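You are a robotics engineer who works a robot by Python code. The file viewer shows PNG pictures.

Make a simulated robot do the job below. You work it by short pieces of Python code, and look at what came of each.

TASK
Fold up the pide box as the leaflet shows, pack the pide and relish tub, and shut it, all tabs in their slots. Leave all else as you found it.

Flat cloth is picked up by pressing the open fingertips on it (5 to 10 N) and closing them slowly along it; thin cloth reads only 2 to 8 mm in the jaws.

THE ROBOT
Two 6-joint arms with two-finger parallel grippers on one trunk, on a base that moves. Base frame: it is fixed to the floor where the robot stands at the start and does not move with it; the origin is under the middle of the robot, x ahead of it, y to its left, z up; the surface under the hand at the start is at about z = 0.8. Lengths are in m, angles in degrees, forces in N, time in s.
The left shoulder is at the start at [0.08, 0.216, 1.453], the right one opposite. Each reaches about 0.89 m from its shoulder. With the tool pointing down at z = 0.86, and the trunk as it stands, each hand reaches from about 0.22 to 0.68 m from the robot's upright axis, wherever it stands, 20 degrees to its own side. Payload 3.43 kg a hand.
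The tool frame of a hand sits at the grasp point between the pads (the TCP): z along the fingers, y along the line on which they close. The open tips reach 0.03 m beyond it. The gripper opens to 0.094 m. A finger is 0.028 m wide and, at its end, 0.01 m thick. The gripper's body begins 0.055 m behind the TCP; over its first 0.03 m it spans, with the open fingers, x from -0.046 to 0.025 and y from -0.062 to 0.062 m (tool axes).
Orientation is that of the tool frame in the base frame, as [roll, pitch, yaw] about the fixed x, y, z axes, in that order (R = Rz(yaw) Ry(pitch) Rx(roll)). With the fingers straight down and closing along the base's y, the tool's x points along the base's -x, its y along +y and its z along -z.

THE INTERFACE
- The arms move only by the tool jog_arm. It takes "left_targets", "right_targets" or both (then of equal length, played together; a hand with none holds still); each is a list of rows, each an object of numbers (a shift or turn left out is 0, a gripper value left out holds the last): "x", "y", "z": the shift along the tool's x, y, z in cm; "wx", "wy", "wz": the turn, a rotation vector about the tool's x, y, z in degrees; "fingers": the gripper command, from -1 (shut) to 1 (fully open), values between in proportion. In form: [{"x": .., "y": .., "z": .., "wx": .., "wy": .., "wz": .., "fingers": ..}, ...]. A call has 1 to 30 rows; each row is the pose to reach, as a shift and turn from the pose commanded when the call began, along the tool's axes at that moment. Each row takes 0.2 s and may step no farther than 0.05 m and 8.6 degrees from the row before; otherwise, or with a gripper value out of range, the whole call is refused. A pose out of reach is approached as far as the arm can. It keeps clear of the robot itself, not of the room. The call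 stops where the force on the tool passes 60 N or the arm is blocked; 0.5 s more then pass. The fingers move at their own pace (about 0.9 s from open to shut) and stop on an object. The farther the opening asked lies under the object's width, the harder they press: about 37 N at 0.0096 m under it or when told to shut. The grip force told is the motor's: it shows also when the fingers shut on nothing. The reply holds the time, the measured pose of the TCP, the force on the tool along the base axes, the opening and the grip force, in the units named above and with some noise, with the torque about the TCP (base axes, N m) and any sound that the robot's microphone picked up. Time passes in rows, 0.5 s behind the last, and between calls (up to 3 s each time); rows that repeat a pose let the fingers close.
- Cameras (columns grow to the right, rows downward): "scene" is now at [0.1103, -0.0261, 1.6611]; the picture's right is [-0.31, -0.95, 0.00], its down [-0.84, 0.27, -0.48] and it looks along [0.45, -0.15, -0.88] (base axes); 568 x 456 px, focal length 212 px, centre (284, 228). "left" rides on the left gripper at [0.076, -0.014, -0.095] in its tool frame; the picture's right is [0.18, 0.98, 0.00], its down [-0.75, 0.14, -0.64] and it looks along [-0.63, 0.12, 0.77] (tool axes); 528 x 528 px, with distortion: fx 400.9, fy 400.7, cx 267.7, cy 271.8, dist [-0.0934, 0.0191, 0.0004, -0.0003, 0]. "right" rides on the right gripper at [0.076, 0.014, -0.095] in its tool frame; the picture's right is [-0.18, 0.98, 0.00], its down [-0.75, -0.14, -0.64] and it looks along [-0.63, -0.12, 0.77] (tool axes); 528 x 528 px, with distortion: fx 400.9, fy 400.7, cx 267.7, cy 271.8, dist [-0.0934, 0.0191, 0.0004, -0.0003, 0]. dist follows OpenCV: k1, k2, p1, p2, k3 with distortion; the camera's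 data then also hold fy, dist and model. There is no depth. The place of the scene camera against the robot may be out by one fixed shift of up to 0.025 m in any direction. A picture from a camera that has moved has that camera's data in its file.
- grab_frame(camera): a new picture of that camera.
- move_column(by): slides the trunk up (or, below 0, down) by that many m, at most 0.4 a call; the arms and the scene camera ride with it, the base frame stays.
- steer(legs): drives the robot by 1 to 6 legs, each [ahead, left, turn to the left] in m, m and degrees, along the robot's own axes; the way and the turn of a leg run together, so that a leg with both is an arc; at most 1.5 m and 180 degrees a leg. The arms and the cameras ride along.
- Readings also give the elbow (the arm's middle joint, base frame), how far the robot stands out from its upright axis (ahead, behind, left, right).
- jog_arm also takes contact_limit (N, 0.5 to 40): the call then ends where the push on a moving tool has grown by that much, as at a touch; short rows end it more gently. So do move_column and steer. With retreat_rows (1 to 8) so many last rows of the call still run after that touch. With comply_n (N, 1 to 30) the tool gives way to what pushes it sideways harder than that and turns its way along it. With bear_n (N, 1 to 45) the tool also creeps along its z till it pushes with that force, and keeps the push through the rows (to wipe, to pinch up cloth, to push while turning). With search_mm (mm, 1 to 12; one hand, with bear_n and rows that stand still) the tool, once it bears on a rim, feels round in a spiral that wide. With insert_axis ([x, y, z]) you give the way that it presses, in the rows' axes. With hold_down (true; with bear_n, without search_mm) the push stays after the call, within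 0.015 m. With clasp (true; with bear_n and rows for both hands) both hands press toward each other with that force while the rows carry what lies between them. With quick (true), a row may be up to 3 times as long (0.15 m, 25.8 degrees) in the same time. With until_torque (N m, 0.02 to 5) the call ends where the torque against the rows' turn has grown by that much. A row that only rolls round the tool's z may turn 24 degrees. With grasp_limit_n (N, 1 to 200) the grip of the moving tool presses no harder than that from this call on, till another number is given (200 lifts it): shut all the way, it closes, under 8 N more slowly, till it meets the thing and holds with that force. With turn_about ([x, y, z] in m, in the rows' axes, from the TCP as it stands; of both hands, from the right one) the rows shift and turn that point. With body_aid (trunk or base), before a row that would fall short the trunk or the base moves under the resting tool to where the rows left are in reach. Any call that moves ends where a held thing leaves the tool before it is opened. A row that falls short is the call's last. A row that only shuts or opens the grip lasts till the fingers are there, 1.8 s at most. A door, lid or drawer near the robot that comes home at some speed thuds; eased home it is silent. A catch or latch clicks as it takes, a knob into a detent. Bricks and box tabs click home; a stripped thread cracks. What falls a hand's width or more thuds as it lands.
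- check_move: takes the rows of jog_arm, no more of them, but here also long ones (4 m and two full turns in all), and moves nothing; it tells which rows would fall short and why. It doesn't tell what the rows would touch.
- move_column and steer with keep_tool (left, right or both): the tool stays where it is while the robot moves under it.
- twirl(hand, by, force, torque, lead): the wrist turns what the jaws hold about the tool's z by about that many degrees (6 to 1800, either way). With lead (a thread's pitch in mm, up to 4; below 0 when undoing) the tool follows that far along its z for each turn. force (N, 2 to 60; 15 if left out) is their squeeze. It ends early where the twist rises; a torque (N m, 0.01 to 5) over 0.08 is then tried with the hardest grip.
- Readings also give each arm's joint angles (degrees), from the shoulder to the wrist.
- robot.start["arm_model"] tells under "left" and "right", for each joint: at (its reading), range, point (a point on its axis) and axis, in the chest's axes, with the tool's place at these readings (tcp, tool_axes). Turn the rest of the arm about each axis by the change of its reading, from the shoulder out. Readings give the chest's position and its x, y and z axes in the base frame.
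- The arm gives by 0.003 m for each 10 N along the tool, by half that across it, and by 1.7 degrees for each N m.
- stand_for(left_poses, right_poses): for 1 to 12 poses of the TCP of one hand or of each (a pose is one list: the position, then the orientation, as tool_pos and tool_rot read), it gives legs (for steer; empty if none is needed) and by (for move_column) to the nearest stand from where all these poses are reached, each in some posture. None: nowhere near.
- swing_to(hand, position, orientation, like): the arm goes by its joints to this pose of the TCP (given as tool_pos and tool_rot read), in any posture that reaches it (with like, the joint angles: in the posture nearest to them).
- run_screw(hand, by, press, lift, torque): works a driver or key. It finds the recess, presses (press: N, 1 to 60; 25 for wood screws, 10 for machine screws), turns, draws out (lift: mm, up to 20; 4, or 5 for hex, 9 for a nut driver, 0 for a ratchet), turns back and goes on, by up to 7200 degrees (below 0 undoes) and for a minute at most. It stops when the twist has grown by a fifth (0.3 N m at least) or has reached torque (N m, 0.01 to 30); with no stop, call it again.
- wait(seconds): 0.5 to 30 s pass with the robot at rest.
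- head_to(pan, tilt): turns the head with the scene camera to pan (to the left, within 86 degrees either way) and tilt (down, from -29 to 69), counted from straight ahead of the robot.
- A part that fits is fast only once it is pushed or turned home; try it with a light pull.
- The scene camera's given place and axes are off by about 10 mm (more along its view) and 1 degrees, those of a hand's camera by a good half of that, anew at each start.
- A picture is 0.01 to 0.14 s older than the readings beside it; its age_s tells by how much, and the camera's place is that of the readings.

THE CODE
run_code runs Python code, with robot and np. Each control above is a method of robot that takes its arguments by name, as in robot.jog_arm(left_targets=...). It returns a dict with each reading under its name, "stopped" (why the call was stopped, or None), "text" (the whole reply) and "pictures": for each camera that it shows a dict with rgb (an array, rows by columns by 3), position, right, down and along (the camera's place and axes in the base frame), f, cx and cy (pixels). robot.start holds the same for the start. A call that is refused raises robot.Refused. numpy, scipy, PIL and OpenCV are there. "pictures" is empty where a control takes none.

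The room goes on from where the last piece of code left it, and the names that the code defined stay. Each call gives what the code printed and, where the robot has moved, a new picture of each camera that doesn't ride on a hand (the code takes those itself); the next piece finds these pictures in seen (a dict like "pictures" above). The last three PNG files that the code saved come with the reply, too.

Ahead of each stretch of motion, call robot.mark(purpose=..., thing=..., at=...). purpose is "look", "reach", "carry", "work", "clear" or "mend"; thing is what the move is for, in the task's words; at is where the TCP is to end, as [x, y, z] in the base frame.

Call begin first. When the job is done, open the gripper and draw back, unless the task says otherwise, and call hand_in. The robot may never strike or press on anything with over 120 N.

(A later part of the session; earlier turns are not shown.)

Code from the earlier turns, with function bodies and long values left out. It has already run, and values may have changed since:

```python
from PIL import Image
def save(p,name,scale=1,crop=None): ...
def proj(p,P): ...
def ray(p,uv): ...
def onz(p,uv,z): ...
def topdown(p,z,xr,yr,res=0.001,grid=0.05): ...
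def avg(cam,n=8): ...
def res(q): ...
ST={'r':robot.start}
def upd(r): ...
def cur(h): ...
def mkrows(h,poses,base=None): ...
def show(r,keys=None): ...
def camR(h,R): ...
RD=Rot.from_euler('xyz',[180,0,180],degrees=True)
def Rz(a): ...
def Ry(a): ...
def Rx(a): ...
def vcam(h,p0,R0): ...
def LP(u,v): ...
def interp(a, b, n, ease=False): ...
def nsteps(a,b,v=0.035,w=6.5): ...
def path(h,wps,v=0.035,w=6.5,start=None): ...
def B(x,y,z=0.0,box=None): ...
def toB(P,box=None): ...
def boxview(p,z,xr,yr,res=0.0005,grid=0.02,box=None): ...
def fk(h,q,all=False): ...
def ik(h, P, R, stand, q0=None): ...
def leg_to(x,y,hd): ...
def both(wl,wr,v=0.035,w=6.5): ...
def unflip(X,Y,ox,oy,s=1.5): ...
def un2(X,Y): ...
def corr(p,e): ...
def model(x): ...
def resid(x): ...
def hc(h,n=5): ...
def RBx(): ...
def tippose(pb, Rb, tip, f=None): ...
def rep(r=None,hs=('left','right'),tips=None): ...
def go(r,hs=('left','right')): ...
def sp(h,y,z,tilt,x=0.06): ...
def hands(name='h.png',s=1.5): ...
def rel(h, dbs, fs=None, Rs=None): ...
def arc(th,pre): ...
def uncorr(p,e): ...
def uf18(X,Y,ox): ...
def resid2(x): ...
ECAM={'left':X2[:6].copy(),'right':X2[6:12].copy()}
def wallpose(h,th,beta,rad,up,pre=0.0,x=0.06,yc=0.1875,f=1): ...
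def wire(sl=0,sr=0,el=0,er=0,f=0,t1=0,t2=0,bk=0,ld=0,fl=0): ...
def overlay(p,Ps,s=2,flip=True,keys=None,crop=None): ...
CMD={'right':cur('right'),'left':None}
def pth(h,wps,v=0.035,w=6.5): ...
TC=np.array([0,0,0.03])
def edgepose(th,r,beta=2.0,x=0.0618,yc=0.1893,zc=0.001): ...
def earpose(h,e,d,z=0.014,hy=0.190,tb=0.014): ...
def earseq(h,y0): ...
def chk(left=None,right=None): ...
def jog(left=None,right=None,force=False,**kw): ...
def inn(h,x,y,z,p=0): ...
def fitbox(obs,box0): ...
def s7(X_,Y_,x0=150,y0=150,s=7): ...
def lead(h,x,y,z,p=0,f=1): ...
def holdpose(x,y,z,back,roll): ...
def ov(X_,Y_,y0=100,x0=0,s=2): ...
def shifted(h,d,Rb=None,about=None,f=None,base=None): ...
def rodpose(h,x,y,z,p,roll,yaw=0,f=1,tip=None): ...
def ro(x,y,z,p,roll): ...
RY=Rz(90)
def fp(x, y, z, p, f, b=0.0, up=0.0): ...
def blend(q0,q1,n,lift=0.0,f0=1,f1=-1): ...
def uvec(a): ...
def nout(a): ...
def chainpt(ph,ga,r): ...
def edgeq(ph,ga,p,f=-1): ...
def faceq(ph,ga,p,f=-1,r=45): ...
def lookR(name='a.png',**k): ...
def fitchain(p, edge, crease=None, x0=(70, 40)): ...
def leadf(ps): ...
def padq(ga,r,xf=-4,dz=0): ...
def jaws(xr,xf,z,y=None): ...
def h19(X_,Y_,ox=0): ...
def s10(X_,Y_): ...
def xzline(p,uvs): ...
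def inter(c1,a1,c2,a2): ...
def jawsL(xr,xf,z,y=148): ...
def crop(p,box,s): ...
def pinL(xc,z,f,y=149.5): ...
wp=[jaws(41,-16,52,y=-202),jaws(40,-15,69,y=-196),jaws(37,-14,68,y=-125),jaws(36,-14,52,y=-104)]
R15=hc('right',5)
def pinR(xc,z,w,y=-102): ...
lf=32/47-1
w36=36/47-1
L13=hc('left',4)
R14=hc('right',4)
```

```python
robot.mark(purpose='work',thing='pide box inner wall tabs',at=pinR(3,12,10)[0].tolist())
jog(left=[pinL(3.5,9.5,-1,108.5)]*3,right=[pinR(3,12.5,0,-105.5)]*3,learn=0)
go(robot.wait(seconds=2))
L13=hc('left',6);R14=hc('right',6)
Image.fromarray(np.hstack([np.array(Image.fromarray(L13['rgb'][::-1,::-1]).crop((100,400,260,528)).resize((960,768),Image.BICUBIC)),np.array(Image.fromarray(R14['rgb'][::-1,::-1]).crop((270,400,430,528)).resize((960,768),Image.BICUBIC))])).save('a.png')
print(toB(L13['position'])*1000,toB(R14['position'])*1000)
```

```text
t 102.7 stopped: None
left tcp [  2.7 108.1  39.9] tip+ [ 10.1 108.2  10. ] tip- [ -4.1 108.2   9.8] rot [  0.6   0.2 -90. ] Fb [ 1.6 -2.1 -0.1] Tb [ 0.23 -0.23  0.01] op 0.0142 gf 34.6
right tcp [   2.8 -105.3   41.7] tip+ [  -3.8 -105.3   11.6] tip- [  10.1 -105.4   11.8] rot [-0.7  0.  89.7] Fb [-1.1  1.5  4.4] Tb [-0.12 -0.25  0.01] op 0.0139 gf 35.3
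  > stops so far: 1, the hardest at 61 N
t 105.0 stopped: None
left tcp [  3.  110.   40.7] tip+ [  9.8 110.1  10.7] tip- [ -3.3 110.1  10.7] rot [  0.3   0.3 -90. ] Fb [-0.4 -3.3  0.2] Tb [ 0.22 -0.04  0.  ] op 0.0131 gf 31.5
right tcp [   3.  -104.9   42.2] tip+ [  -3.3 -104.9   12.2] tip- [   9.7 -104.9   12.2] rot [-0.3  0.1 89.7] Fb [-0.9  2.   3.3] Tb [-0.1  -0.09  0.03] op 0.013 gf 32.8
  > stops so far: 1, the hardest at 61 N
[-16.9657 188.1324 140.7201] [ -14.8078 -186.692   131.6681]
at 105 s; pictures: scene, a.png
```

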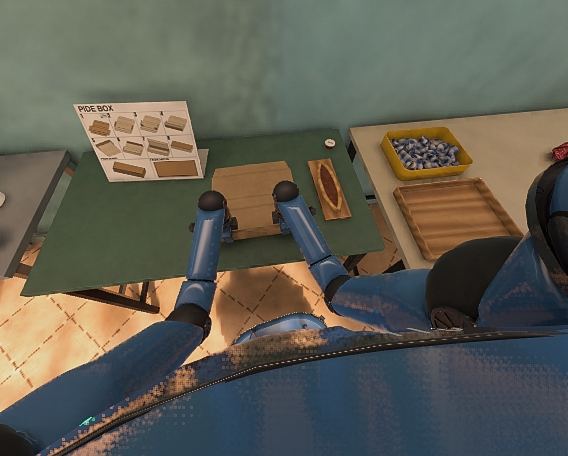

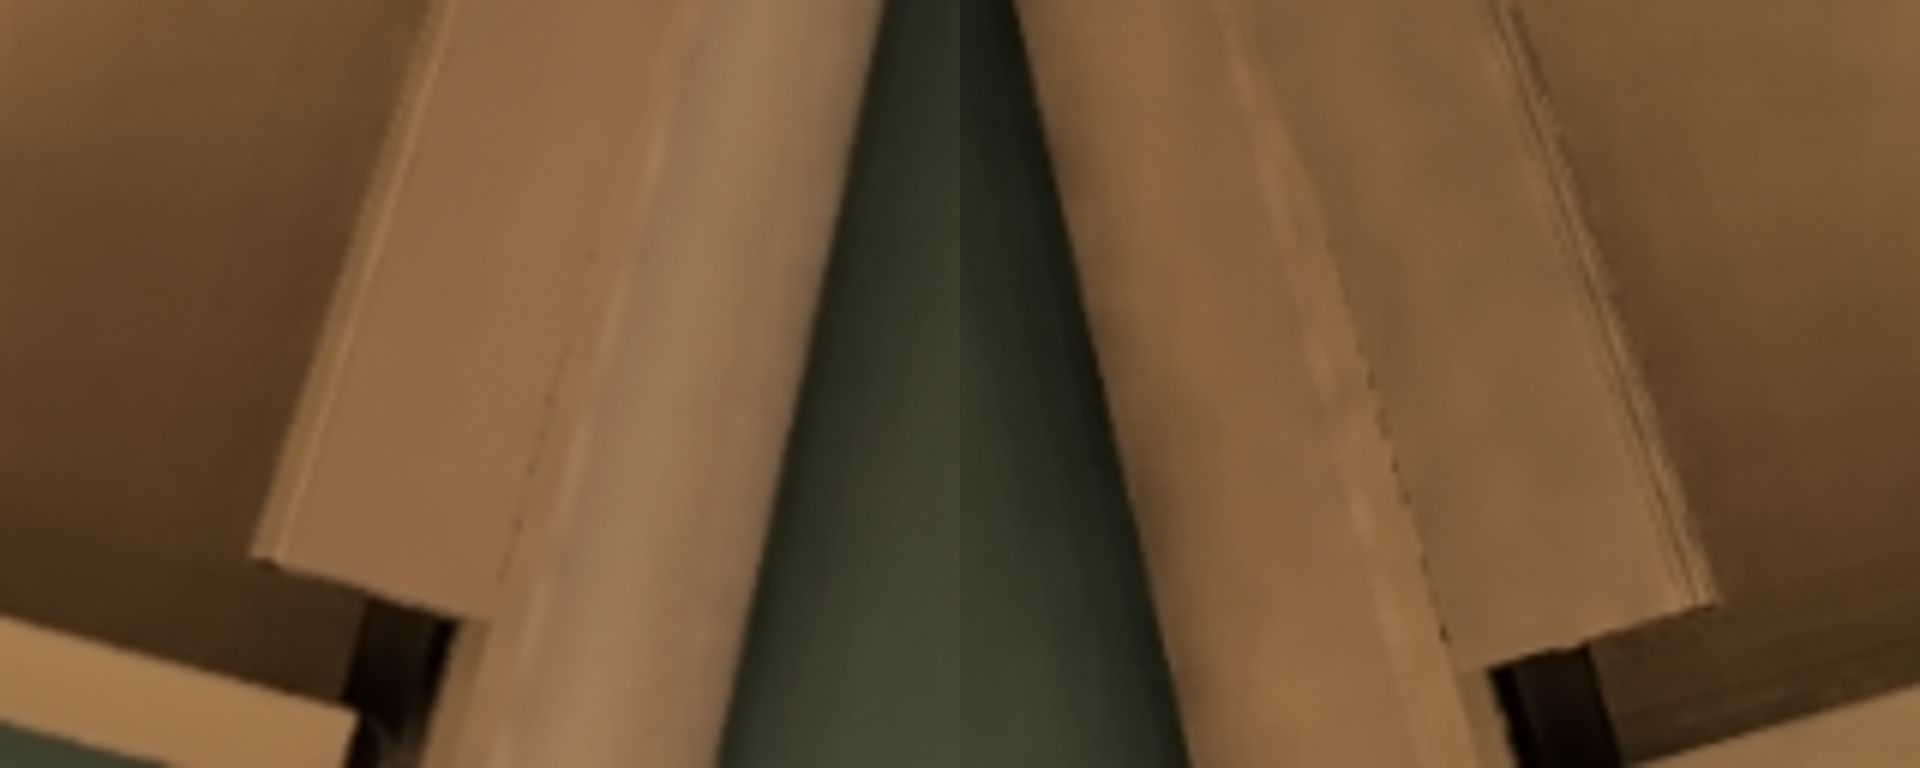

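```python
jog(left=[pinL(3,9.5,-1,108)]*6,right=[pinR(2.5,12.5,0,-105.5)]*6,learn=0)
go(robot.wait(seconds=1.5))
```

```text
t 106.3 stopped: None
left tcp [  3.1 109.7  41.1] tip+ [  9.7 109.8  11.1] tip- [ -3.4 109.8  11.1] rot [  0.2   0.3 -90. ] Fb [ 1.2 -2.6  0. ] Tb [ 0.24  0.03 -0.04] op 0.0131 gf 31.3
right tcp [   3.2 -105.1   42.6] tip+ [  -3.3 -105.2   12.6] tip- [   9.7 -105.2   12.6] rot [-0.   0.2 89.9] Fb [-0.6  2.2  0.4] Tb [-0.12 -0.02  0.06] op 0.013 gf 32.9
  > stops so far: 1, the hardest at 61 N
t 107.8 stopped: None
left tcp [  3.1 109.7  40.9] tip+ [  9.5 109.7  10.9] tip- [ -3.3 109.7  10.9] rot [  0.1   0.1 -89.9] Fb [ 0.  -3.5  0.1] Tb [ 0.27  0.02 -0.08] op 0.0128 gf 30.3
right tcp [   3.2 -105.1   42.3] tip+ [  -3.3 -105.2   12.3] tip- [   9.8 -105.2   12.3] rot [-0.   0.2 89.9] Fb [-0.1  2.3  0.8] Tb [-0.04 -0.02  0.03] op 0.0131 gf 31.8
  > stops so far: 1, the hardest at 61 N
at 108 s; pictures: scene
```

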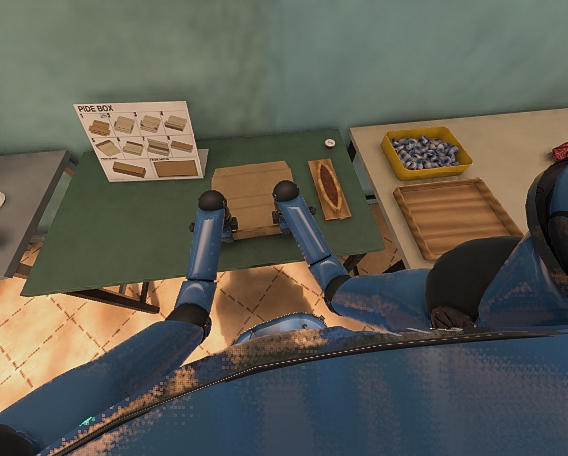

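```python
L13=hc('left',10);R14=hc('right',10)
a=boxview(L13,0.058,(-0.02,0.03),(0.08,0.2),res=0.00008,grid=0.005);b=boxview(R14,0.058,(-0.02,0.03),(-0.2,-0.08),res=0.00008,grid=0.005)
im=np.vstack([a,b]).astype(float);Image.fromarray(np.clip((im/255)**0.7*290,0,255).astype(np.uint8)).save('a.png')
S8=corr(avg('scene',16),ECAM['scene']);save(S8,'b.png',10,(190,170,325,255))
```

```text
at 108 s; pictures: a.png, b.png
```

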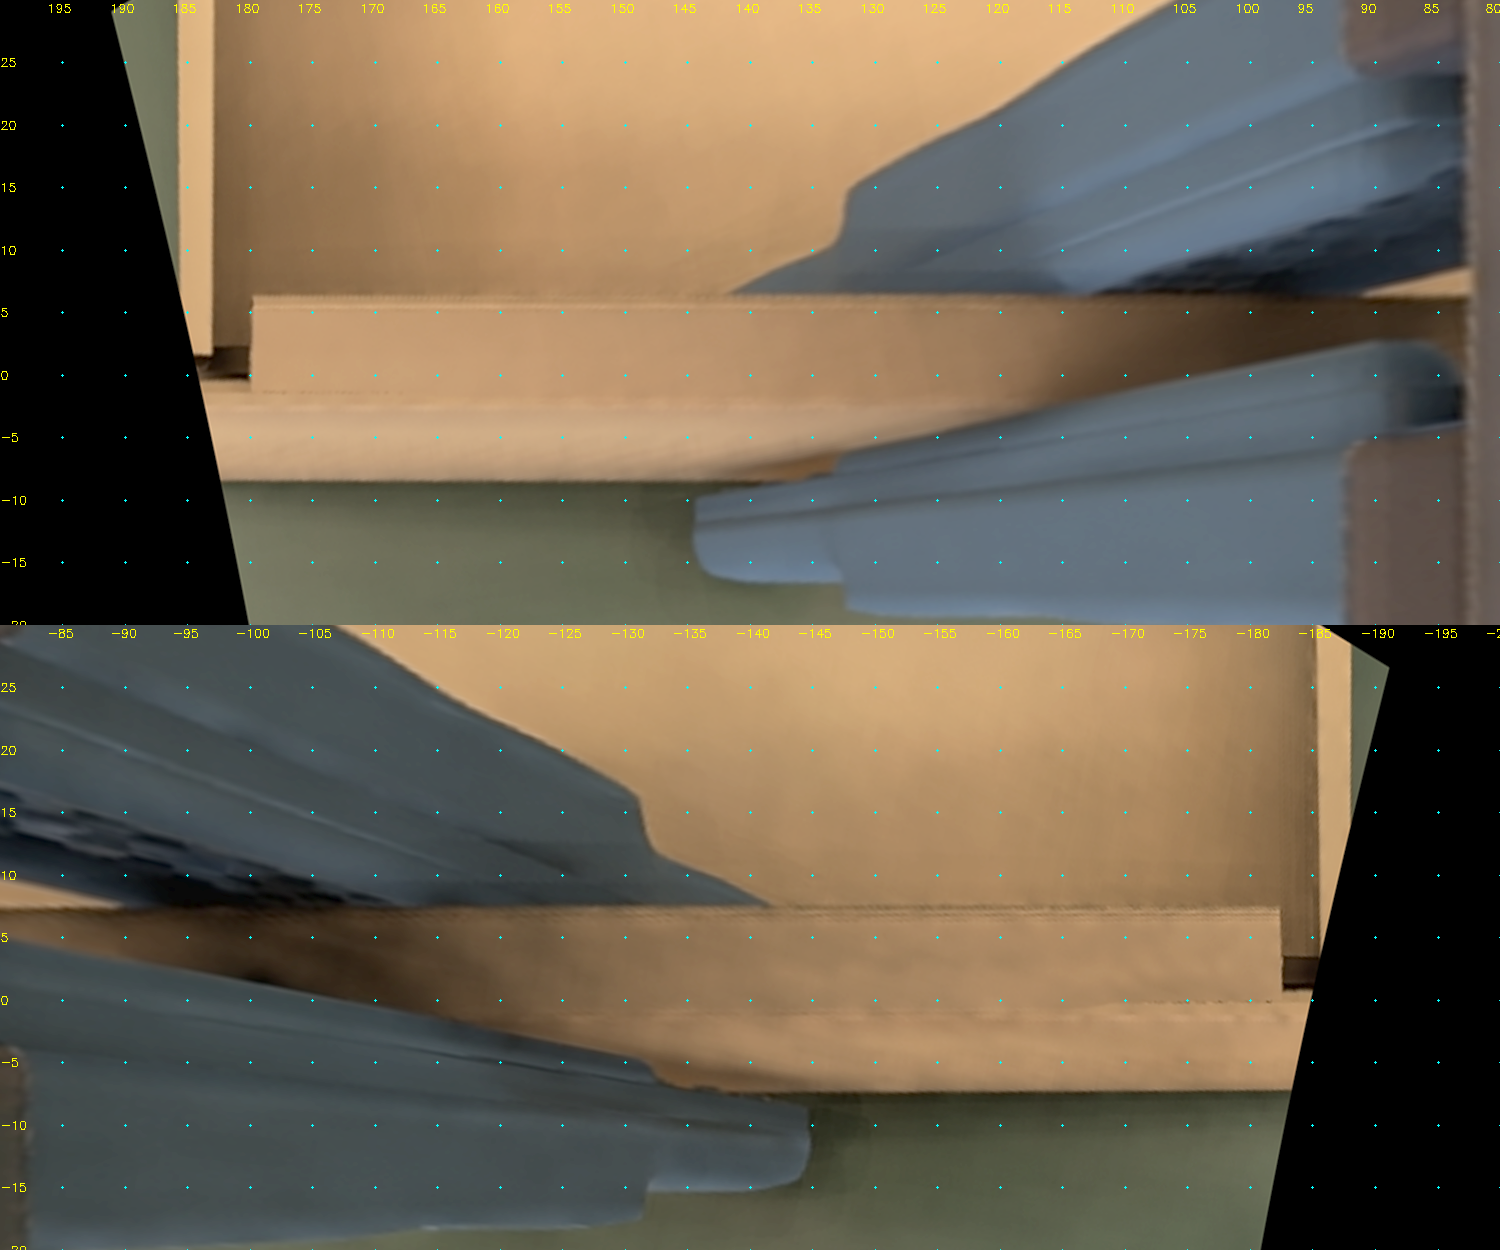

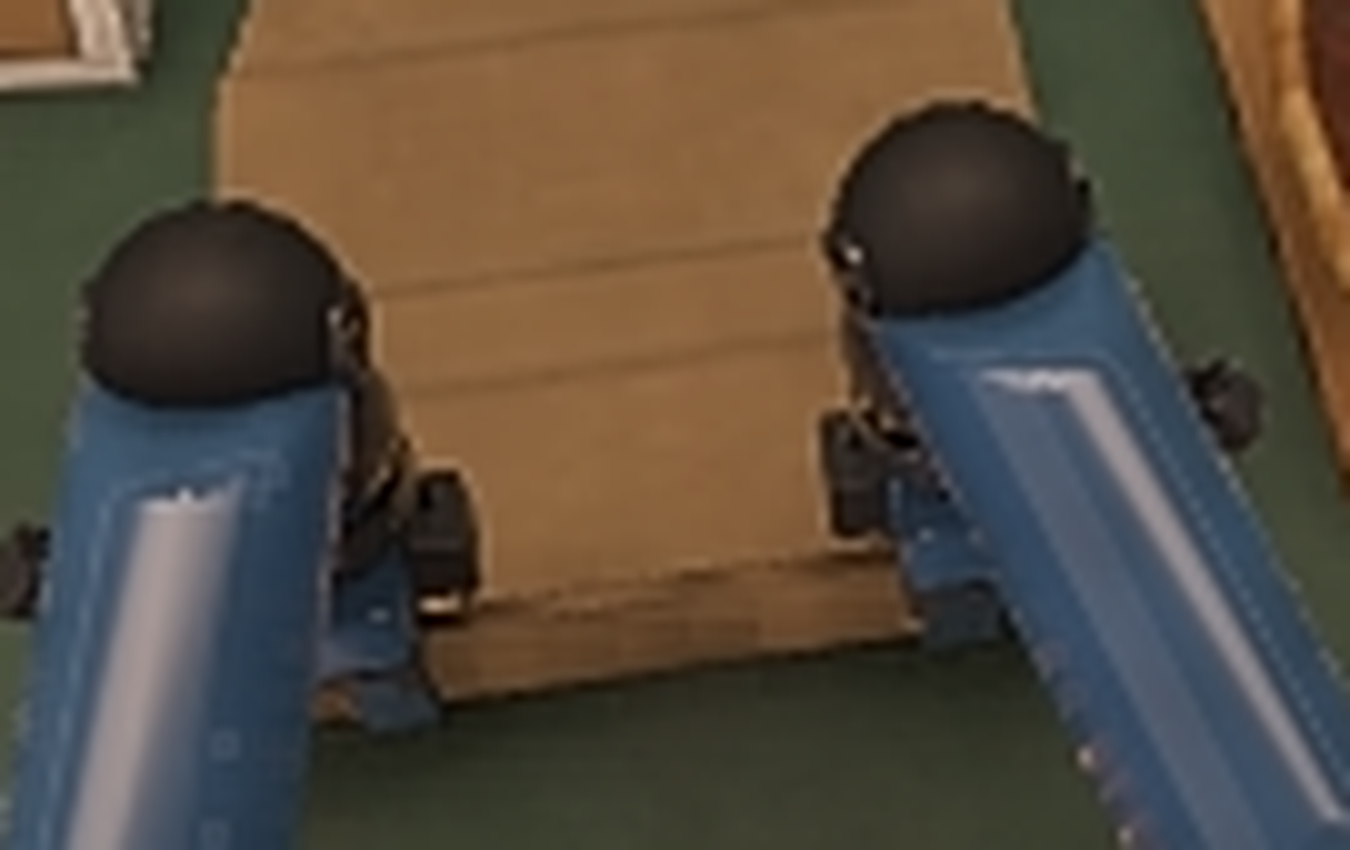

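```python
jog(left=[pinL(2.8,9,-1,108)]*7,right=[pinR(2.3,12,0,-105.5)]*7,learn=0,grasp_limit_n=60)
```

```text
t 109.3 stopped: None
left tcp [  4.  108.   37.8] tip+ [ 10.4 108.    7.8] tip- [ -2.4 108.1   7.8] rot [  0.1   0.1 -90.2] Fb [-0.8 -3.8  0. ] Tb [ 0.21  0.08 -0.1 ] op 0.0128 gf 30.2
right tcp [   3.3 -105.7   41.1] tip+ [  -3.3 -105.7   11.1] tip- [   9.8 -105.8   11.1] rot [ 0.1  0.1 89.5] Fb [0.8 3.4 0.4] Tb [-0.1   0.05 -0.05] op 0.0131 gf 31.2
  > stops so far: 1, the hardest at 61 N
at 109 s; pictures: scene
```

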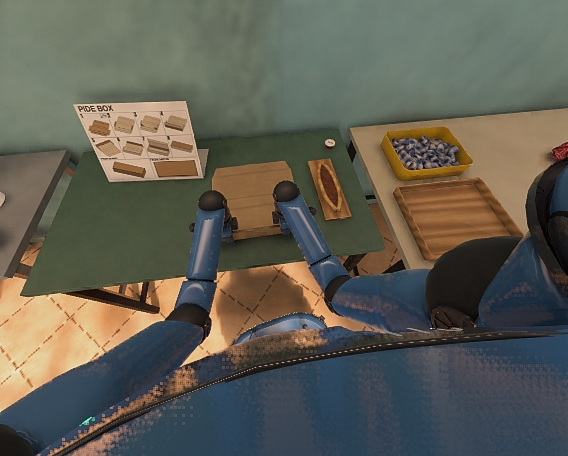

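```python
CMD['left']=cur('left');CMD['right']=cur('right')
w=21/47-1
jog(left=[pinL(3.8,7.8,w,108)]*2+[pinL(3.5,7,w,108)],right=[pinR(3.3,11,21,-105.5),pinR(3.3,9,21,-105.5),pinR(3.3,7,21,-105.5)],learn=0,grasp_limit_n=200)
jog(left=[pinL(3.2,7,-1,108)]*5,right=[pinR(3,7,0,-105.5)]*5,learn=0)
```

```text
t 110.4 stopped: None
left tcp [  3.8 107.4  40.1] tip+ [ 14.1 107.2  10.1] tip- [ -6.5 107.3  10.1] rot [  0.   -0.3 -90.2] Fb [ 0.5 -0.1  0.4] Tb [-0.01  0.01 -0.03] op 0.0206 gf 0.0
right tcp [   4.1 -106.5   37.8] tip+ [  -6.4 -106.6    7.8] tip- [  14.8 -106.5    7.8] rot [-0.1  0.1 90.3] Fb [0.8 0.1 0. ] Tb [-0.01  0.02  0.  ] op 0.0212 gf 0.0
  > stops so far: 1, the hardest at 61 N
t 112.6 stopped: None
left tcp [  4.9 108.7  38.5] tip+ [ 11.3 108.5   8.5] tip- [ -1.6 108.6   8.5] rot [  0.   -0.3 -90.2] Fb [-0.8  0.4 -0.7] Tb [-0.02  0.03 -0.02] op 0.0129 gf 36.9
right tcp [   2.5 -105.7   36.4] tip+ [  -3.8 -105.7    6.4] tip- [   8.8 -105.7    6.4] rot [-0.1  0.  90. ] Fb [ 0.7 -0.2  0.3] Tb [ 0.1  -0.02 -0.08] op 0.0126 gf 37.2
  > stops so far: 1, the hardest at 61 N
at 113 s; pictures: scene
```

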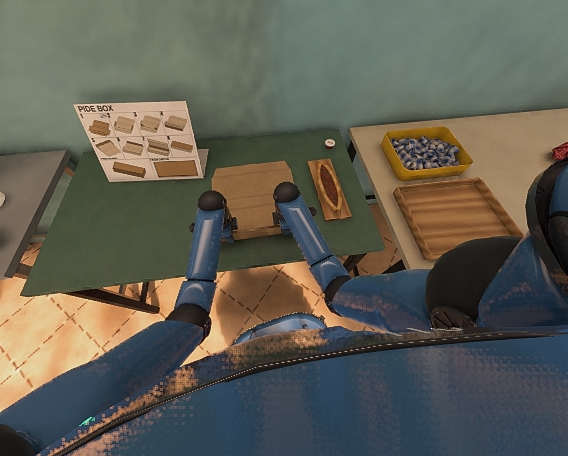

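```python
robot.mark(purpose='work',thing='pide box inner wall, its top pressed down',at=jaws(89,9,57,y=-104)[0].tolist())
CMD['left']=cur('left');CMD['right']=cur('right')
wp=[pinR(3,8,24,-105),pinR(4,35,34,-105),pinR(12,66,50,-105),jaws(82,8,72,y=-104),jaws(89,9,67,y=-104)]
jog(right=[wp[0]]+path('right',wp[1:],v=0.03,start=wp[0]))
R15=hc('right',10)
Image.fromarray(R15['rgb'][::-1,::-1]).crop((0,100,528,528)).resize((1584,1284),Image.BICUBIC).save('a.png')
b=boxview(R15,0.0025,(-0.01,0.04),(-0.2,0.04),res=0.00013,grid=0.005).astype(float);Image.fromarray(np.clip((b/255)**0.7*290,0,255).astype(np.uint8)).save('b.png');print(toB(R15['position'])*1000)
```

```text
t 114.4 stopped: None
left tcp [  5.  108.7  38.5] tip+ [ 11.4 108.5   8.5] tip- [ -1.5 108.5   8.5] rot [  0.   -0.3 -90.2] Fb [ 0.2  0.  -0.4] Tb [ 0.06  0.04 -0.02] op 0.0129 gf 37.5
right tcp [  47.6 -102.9   97.4] tip+ [   7.9 -102.8   67.3] tip- [  87.6 -102.7   67.5] rot [-0.2 -0.2 90.1] Fb [0.4 0.8 0.4] Tb [ 0.03 -0.02 -0.01] op 0.0797 gf 0.1
  > stops so far: 1, the hardest at 61 N
[  31.232  -184.924   187.0472]
at 114 s; pictures: scene, a.png, b.png
```

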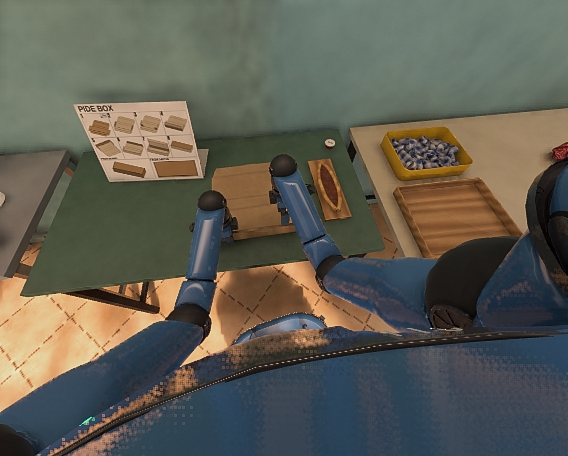

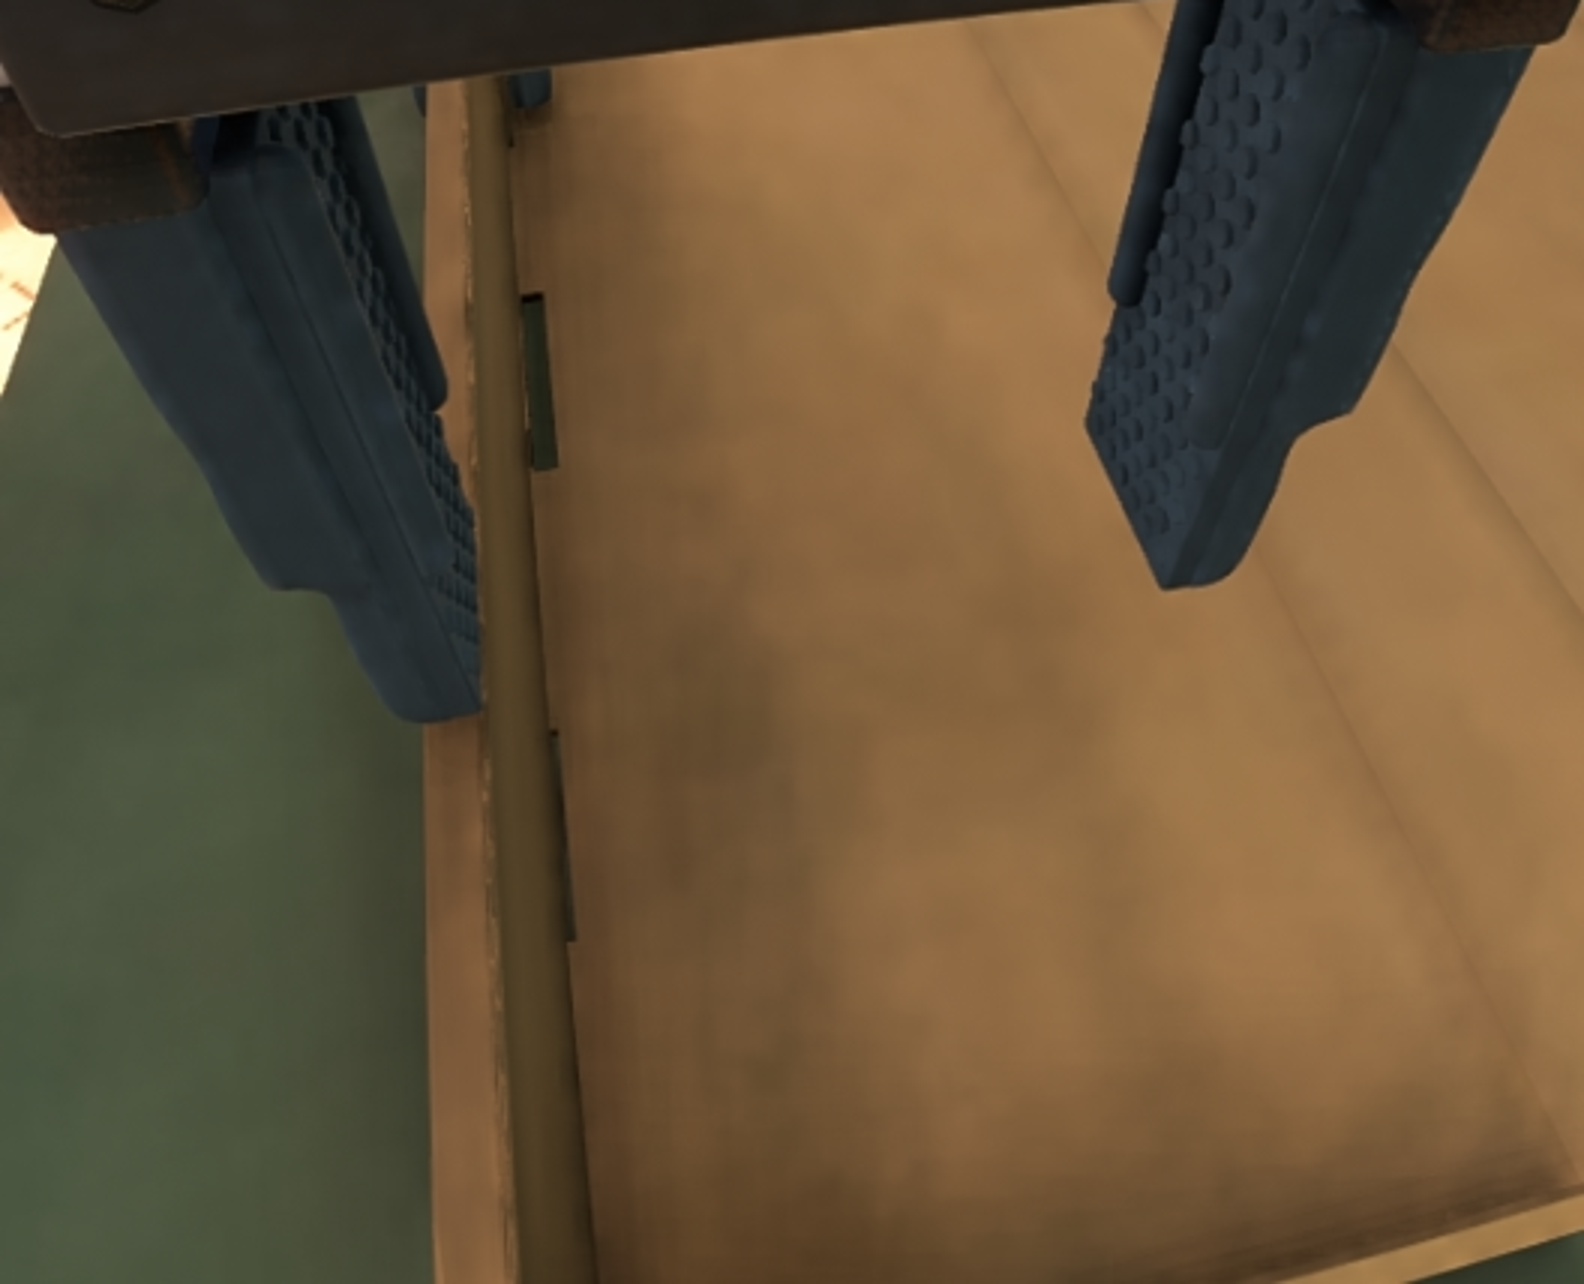

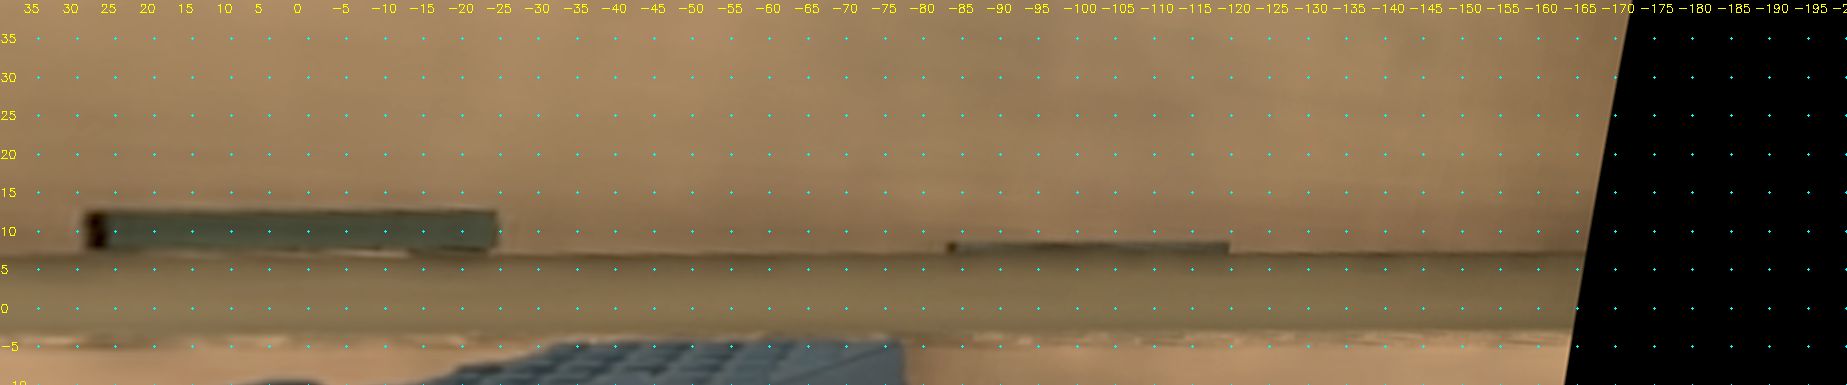

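```python
CMD['left']=cur('left')
jog(left=[pinL(4.5,8.5,19/47-1,108.6)]*3,right=[jaws(89,9,z,y=-104) for z in [65,63.5,62]],learn=0,quiet=True)
jog(right=[jaws(89,9,z,y=-104) for z in [60,58,56,54,52,50,48,46,44]],contact_limit=28,learn=0)
```

```text
t 118.1 stopped: None
left tcp [  0.3 106.5  37.9] tip+ [ 10.2 106.7   8. ] tip- [ -9.2 106.6   7.8] rot [  0.3   0.2 -89.5] Fb [ 2.8 -0.6 -0.4] Tb [ 0.05 -0.14  0.04] op 0.0194 gf 2.2
right tcp [  50.  -106.    85.5] tip+ [   9.5 -106.3   56.4] tip- [  89.2 -105.8   54.6] rot [ 1.3  0.  90.3] Fb [-0.4 -0.9 25.6] Tb [-0.38  1.17  0.09] op 0.0797 gf 0.1
  > stops so far: 1, the hardest at 61 N
at 118 s; pictures: scene
```

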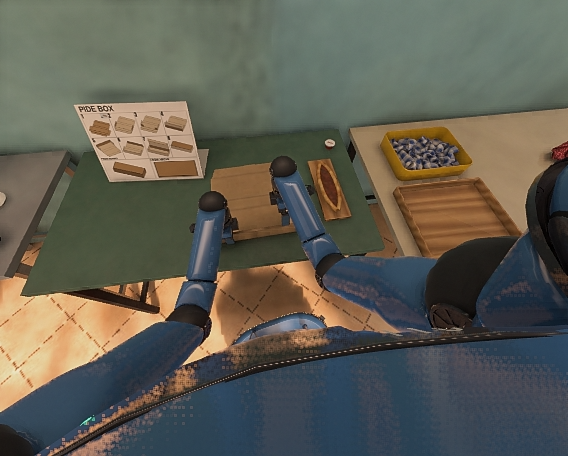

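```python
print(ST['r']['text']);print(ST['r'].keys())
R16=hc('right',10);L16=hc('left',10)
Image.fromarray(np.hstack([L16['rgb'][::-1,::-1],R16['rgb'][::-1,::-1]])[100:]).resize((1900,770),Image.LANCZOS).save('a.png')
b=boxview(R16,0.0025,(-0.01,0.04),(-0.2,0.04),res=0.00013,grid=0.005).astype(float);Image.fromarray(np.clip((b/255)**0.7*290,0,255).astype(np.uint8)).save('b.png');print(toB(R16['position'])*1000)
```

```text
time: 118.1
left_tool_pos: [0.5172, -0.1343, 0.8383]
left_tool_rot: [179.7, -0.2, 104.6]
left_wrist_force: [2.9, 0.1, -0.4]
left_torque: [0.08, -0.12, 0.04]
left_opening: 0.0194
left_finger_force: 2.2
left_joint angles: [-20.6, 16.4, 0.0, 84.6, -0.2, -100.8, -77.9]
left_elbow: [0.1995, -0.1466, 1.0206]
right_tool_pos: [0.6171, -0.3284, 0.8859]
right_tool_rot: [178.7, 0.0, -75.6]
right_wrist_force: [-0.2, -1.0, 25.6]
right_torque: [-0.65, 1.04, 0.09]
right_opening: 0.0797
right_finger_force: 0.1
right_joint angles: [-6.7, 16.7, 0.0, 92.6, 0.4, -110.8, -74.7]
right_elbow: [0.3517, -0.4811, 1.0185]
right joints allow a turn about the tool's z of: [240.0, -90.0]
trunk travel left (down, up): [-0.687, 0.153]
robot x, y, heading: [0.0725, -0.3826, 22.7]
stands out: [0.58, 0.355, 0.356, 0.344]
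chest position: [0.0706, -0.3842, 1.3547]
chest axes: [[0.9204, 0.391, 0.0016], [-0.391, 0.9204, -0.0003], [-0.0016, -0.0003, 1.0]]
head pan, tilt: [-18.0, 61.5]
stops so far: 1, the hardest at 61 N
dict_keys(['stopped', 'text', 'time', 'left_tool_pos', 'left_tool_rot', 'left_wrist_force', 'left_torque', 'left_opening', 'left_finger_force', 'left_joint angles', 'left_elbow', 'right_tool_pos', 'right_tool_rot', 'right_wrist_force', 'right_torque', 'right_opening', 'right_finger_force', 'right_joint angles', 'right_elbow', "right joints allow a turn about the tool's z of", 'trunk travel left (down, up)', 'robot x, y, heading', 'stands out', 'chest position', 'chest axes', 'head pan, tilt', 'stops so far', 'pictures'])
[  36.2924 -187.8907  175.9334]
at 118 s; pictures: a.png, b.png
```

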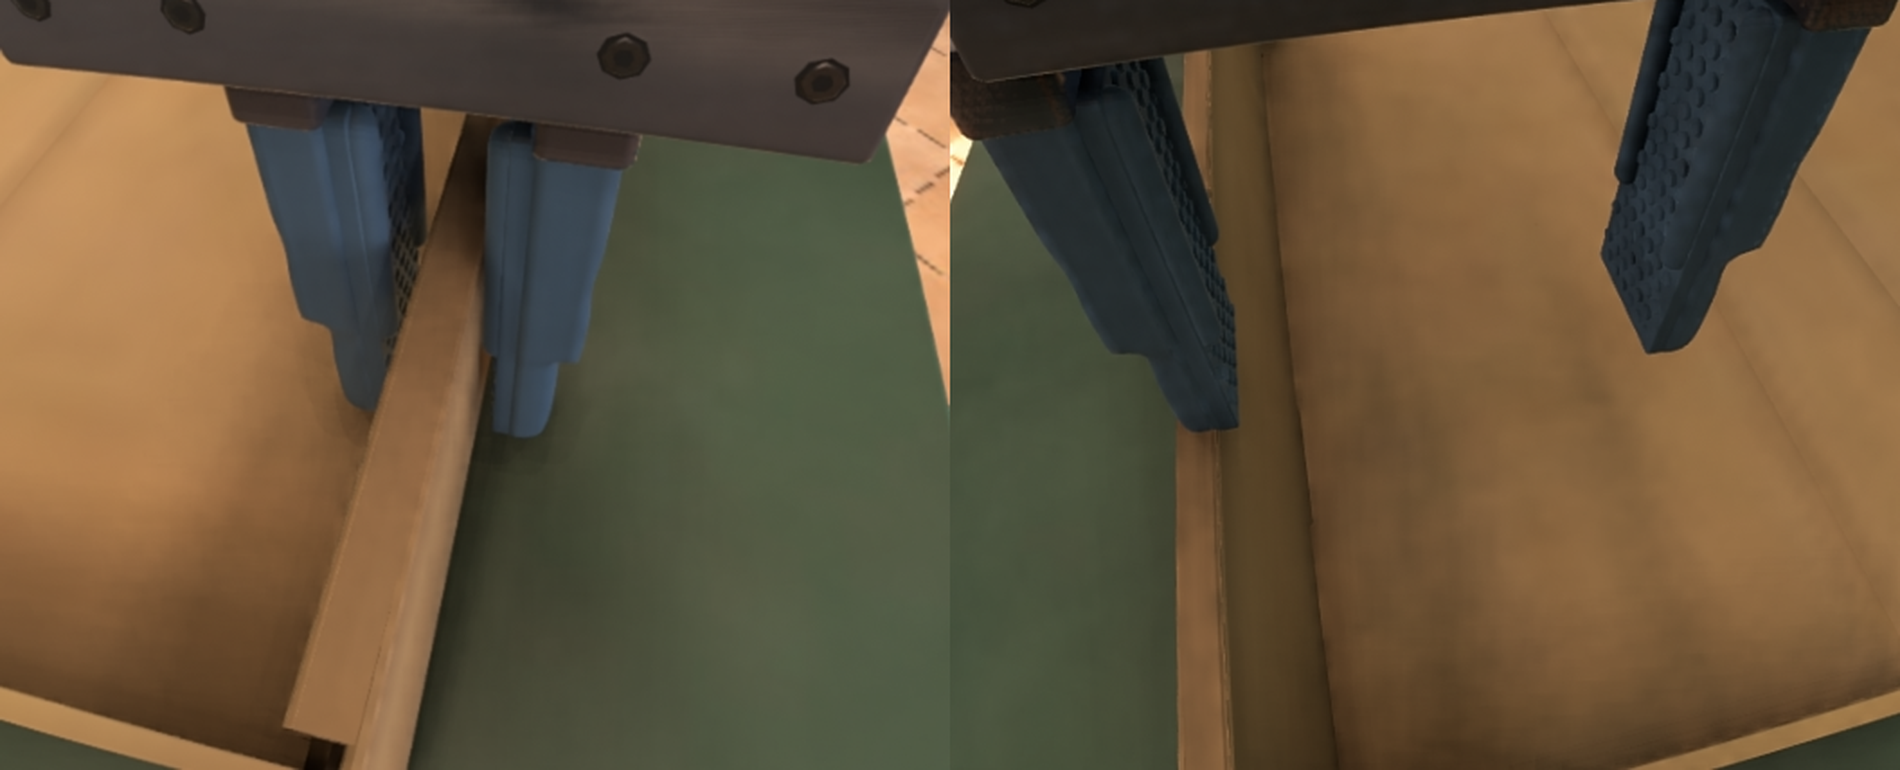

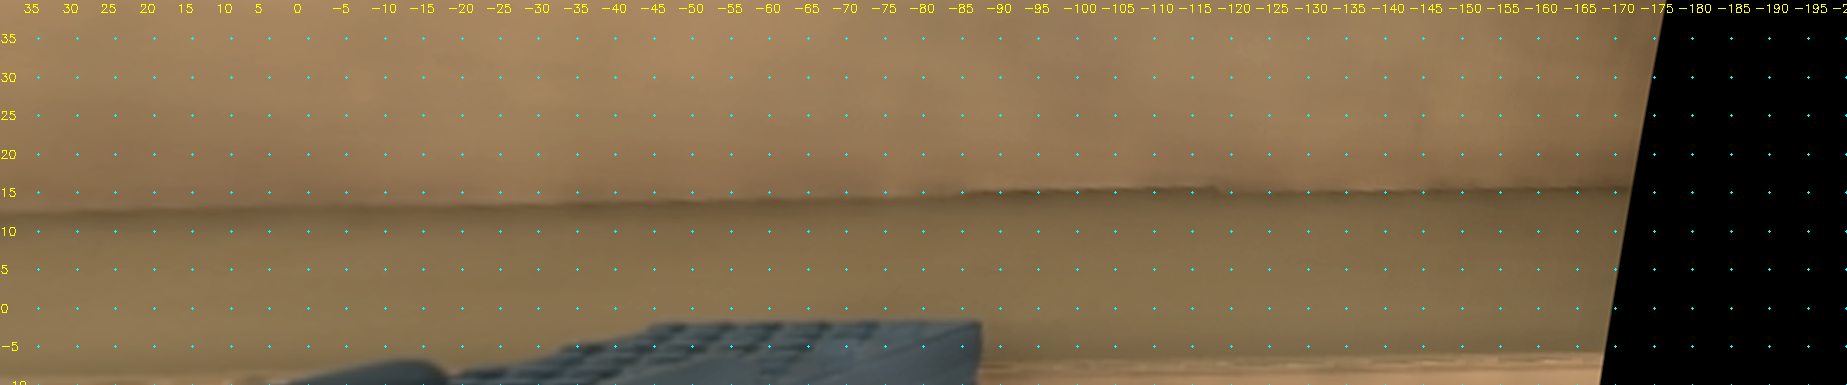

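```python
LOG=[]
_go=go
def go(r,hs=('left','right')):
    LOG.append(r['text']);upd(r);print('t',r.get('time'),'stopped:',r.get('stopped'));rep(r,hs)
    known=('time','left_','right_','trunk','robot x','stands','chest','head ','left joints','right joints','stops so far','stopped in')
    for l in r['text'].split('\n'):
        if not l.startswith(known): print('  >',l)
    return r
robot.mark(purpose='mend',thing='pide box inner wall tabs',at=jaws(89,9,57,y=-104)[0].tolist())
jog(left=[pinL(5.5,9.5,19/47-1,108.6)]*2+[pinL(5.5,9.5,-1,108.6)]*7,right=[jaws(88,8,z,y=-104) for z in [52,60,62,62,62,62,62,62,62]],learn=0,grasp_limit_n=200)
R16=hc('right',6)
b=boxview(R16,0.0025,(-0.01,0.04),(-0.2,0.04),res=0.00013,grid=0.005).astype(float);Image.fromarray(np.clip((b/255)**0.7*290,0,255).astype(np.uint8)).save('b.png')
```

```text
t 119.9 stopped: None
left tcp [  2.2 107.6  40. ] tip+ [  8.9 107.7  10. ] tip- [ -4.5 107.6  10. ] rot [ -0.1   0.1 -89.7] Fb [-0.   0.6  0.6] Tb [ 0.08 -0.07  0.05] op 0.0134 gf 33.5
right tcp [  47.3 -104.1   91.8] tip+ [   7.4 -104.3   61.9] tip- [  87.1 -104.    61.7] rot [ 0.1  0.  90.2] Fb [0.3 0.2 0.6] Tb [-0.01  0.03 -0.03] op 0.0797 gf 0.0
at 120 s; pictures: scene, b.png
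```

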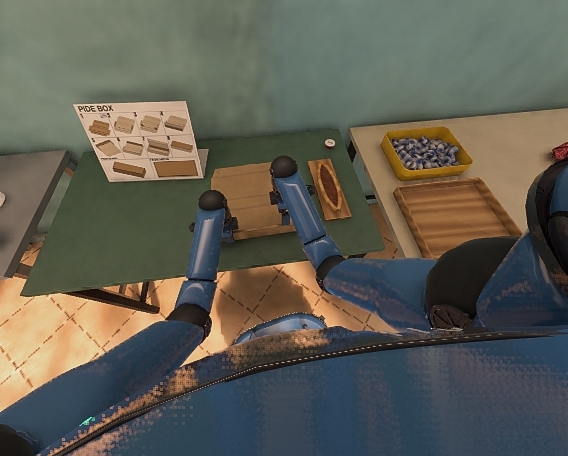

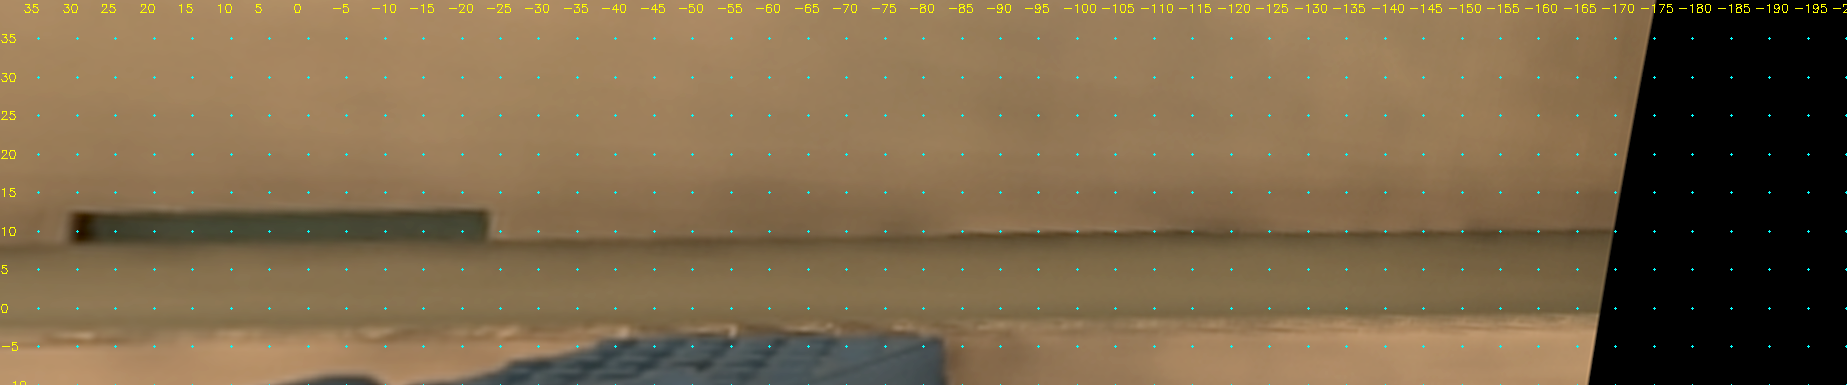

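```python
def pinLp(xc,z,back,y=108.6,f=-1):
    R=RBx()*Ry(back)*Rz(-90)*RD;return (B(xc/1000,y/1000,z/1000+0.03),R,f)
robot.mark(purpose='work',thing='pide box inner wall tabs',at=jaws(89,9,57,y=-104)[0].tolist())
jog(left=[pinLp(5.5,z,b) for z,b in [(8,1.5),(6.5,3),(5.5,4.5),(5,5.5),(5,5.5)]],right=[jaws(88.5,8.5,z,y=-104) for z in [60,58.5,57,56.5,56.5]],learn=0)
def slotview(p=None,name='b.png',yr=(-0.2,0.04)):
    p=p or hc('right',6)
    b=boxview(p,0.0025,(-0.01,0.04),yr,res=0.00013,grid=0.005).astype(float);Image.fromarray(np.clip((b/255)**0.7*290,0,255).astype(np.uint8)).save(name)
slotview()
```

```text
t 121.2 stopped: None
left tcp [  1.7 107.2  38.5] tip+ [  7.4 107.2   8.2] tip- [ -6.9 107.2   8.9] rot [ -2.9   0.  -89.7] Fb [ 0.1 -0.8  6.7] Tb [ 0.09 -1.32 -0.01] op 0.0143 gf 36.8
right tcp [  48.2 -105.6   88.5] tip+ [   8.3 -105.7   58.6] tip- [  87.9 -105.3   58.4] rot [ 0.2 -0.1 90.3] Fb [ 0.8 -1.   6.4] Tb [0.05 0.24 0.01] op 0.0796 gf 0.0
at 121 s; pictures: scene, b.png
```

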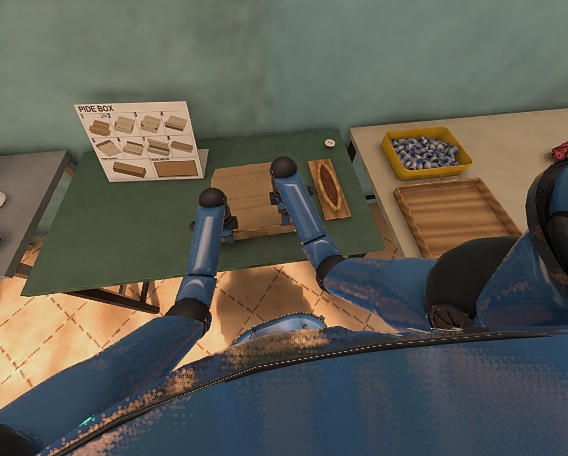

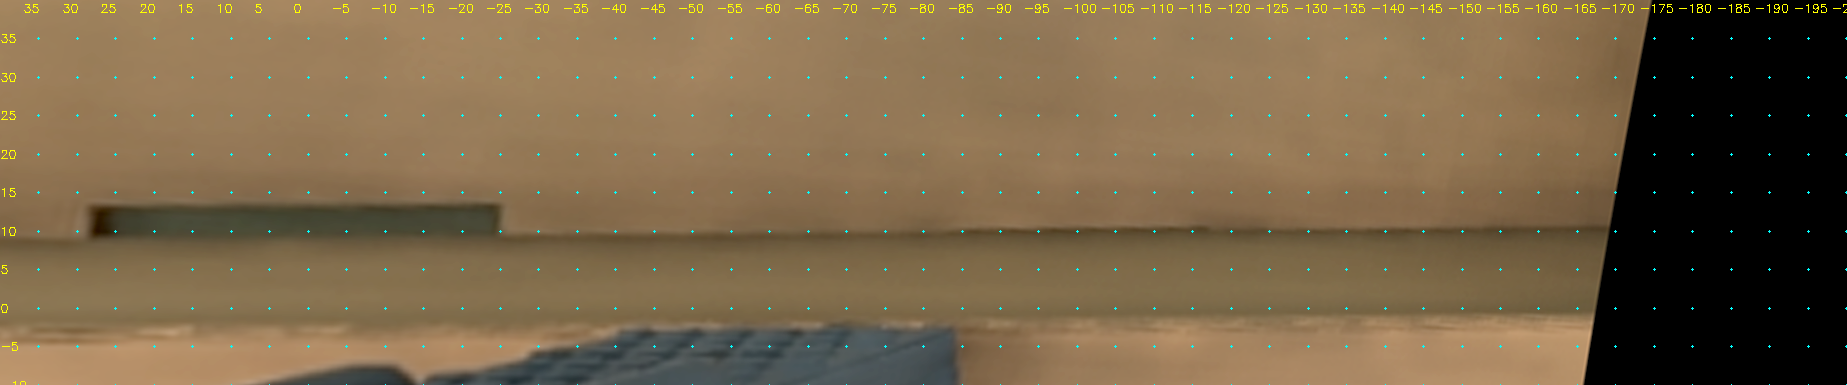

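```python
w=19/47-1
jog(left=[pinLp(6.5,7.5,5,f=w)]*2+[pinLp(6.5,6.5,5)]*4+[pinLp(6.5,5,5)]*3,right=[jaws(88.5,8.5,z,y=-104) for z in [60,62,62,62,62,62,62,62,62]],learn=0)
slotview()
```

```text
t 123.7 stopped: None
left tcp [  4.8 108.2  37.8] tip+ [  9.7 108.3   7.4] tip- [ -4.1 108.2   8.3] rot [ -3.7   0.1 -89.7] Fb [-2.   0.4  5.7] Tb [ 0.2  -0.71  0.  ] op 0.0138 gf 37.0
right tcp [  48.5 -103.8   91.9] tip+ [   8.7 -104.    61.8] tip- [  88.4 -103.6   62. ] rot [-0.1  0.  90.3] Fb [0.3 0.1 0.6] Tb [0.01 0.01 0.  ] op 0.0797 gf 0.1
at 124 s; pictures: scene, b.png
```

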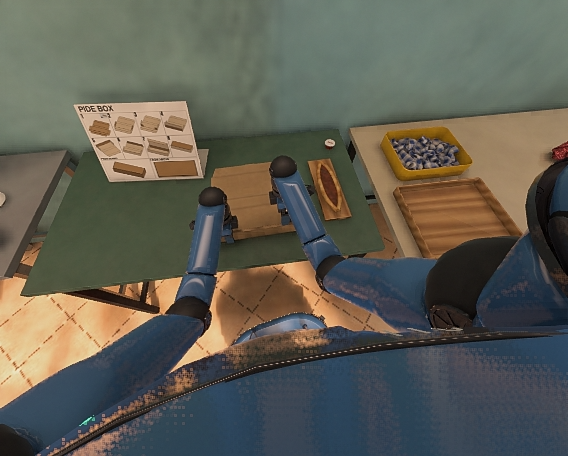

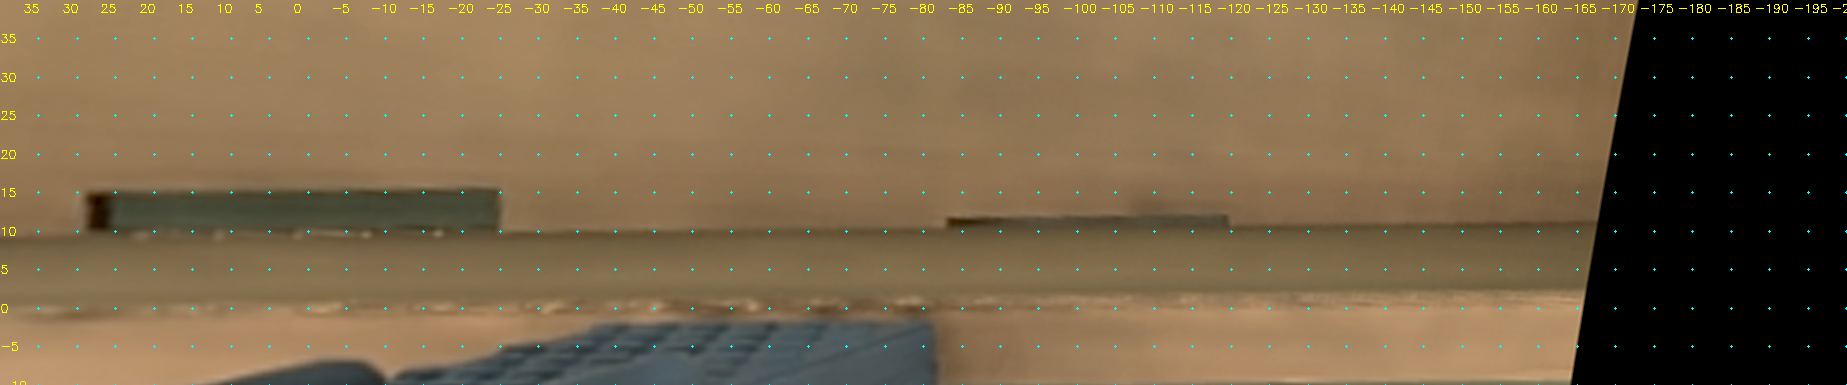

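```python
n=10
jog(left=[pinLp(6.5,5-0.5*i,5) for i in range(n)],right=[jaws(91.5,11.5,z,y=-104) for z in [61,59,57,55,53,51,49,47,45,43]],learn=0,grasp_limit_n=16)
slotview()
```

```text
t 125.8 stopped: None
left tcp [  2.8 107.   36.8] tip+ [  8.  107.    6.3] tip- [ -6.7 106.9   7.4] rot [ -4.2  -0.1 -89.7] Fb [ 2.7  1.3 12.2] Tb [ 0.07 -0.33 -0.03] op 0.0147 gf 17.9
right tcp [  52.6 -103.5   84.3] tip+ [  12.3 -103.6   55.1] tip- [  91.7 -103.4   53.5] rot [ 1.2  0.  90.1] Fb [ 2.3 -2.9 28.5] Tb [-0.13  1.21  0.01] op 0.0794 gf 0.1
  > heard: click, click
at 126 s; pictures: scene, b.png
```

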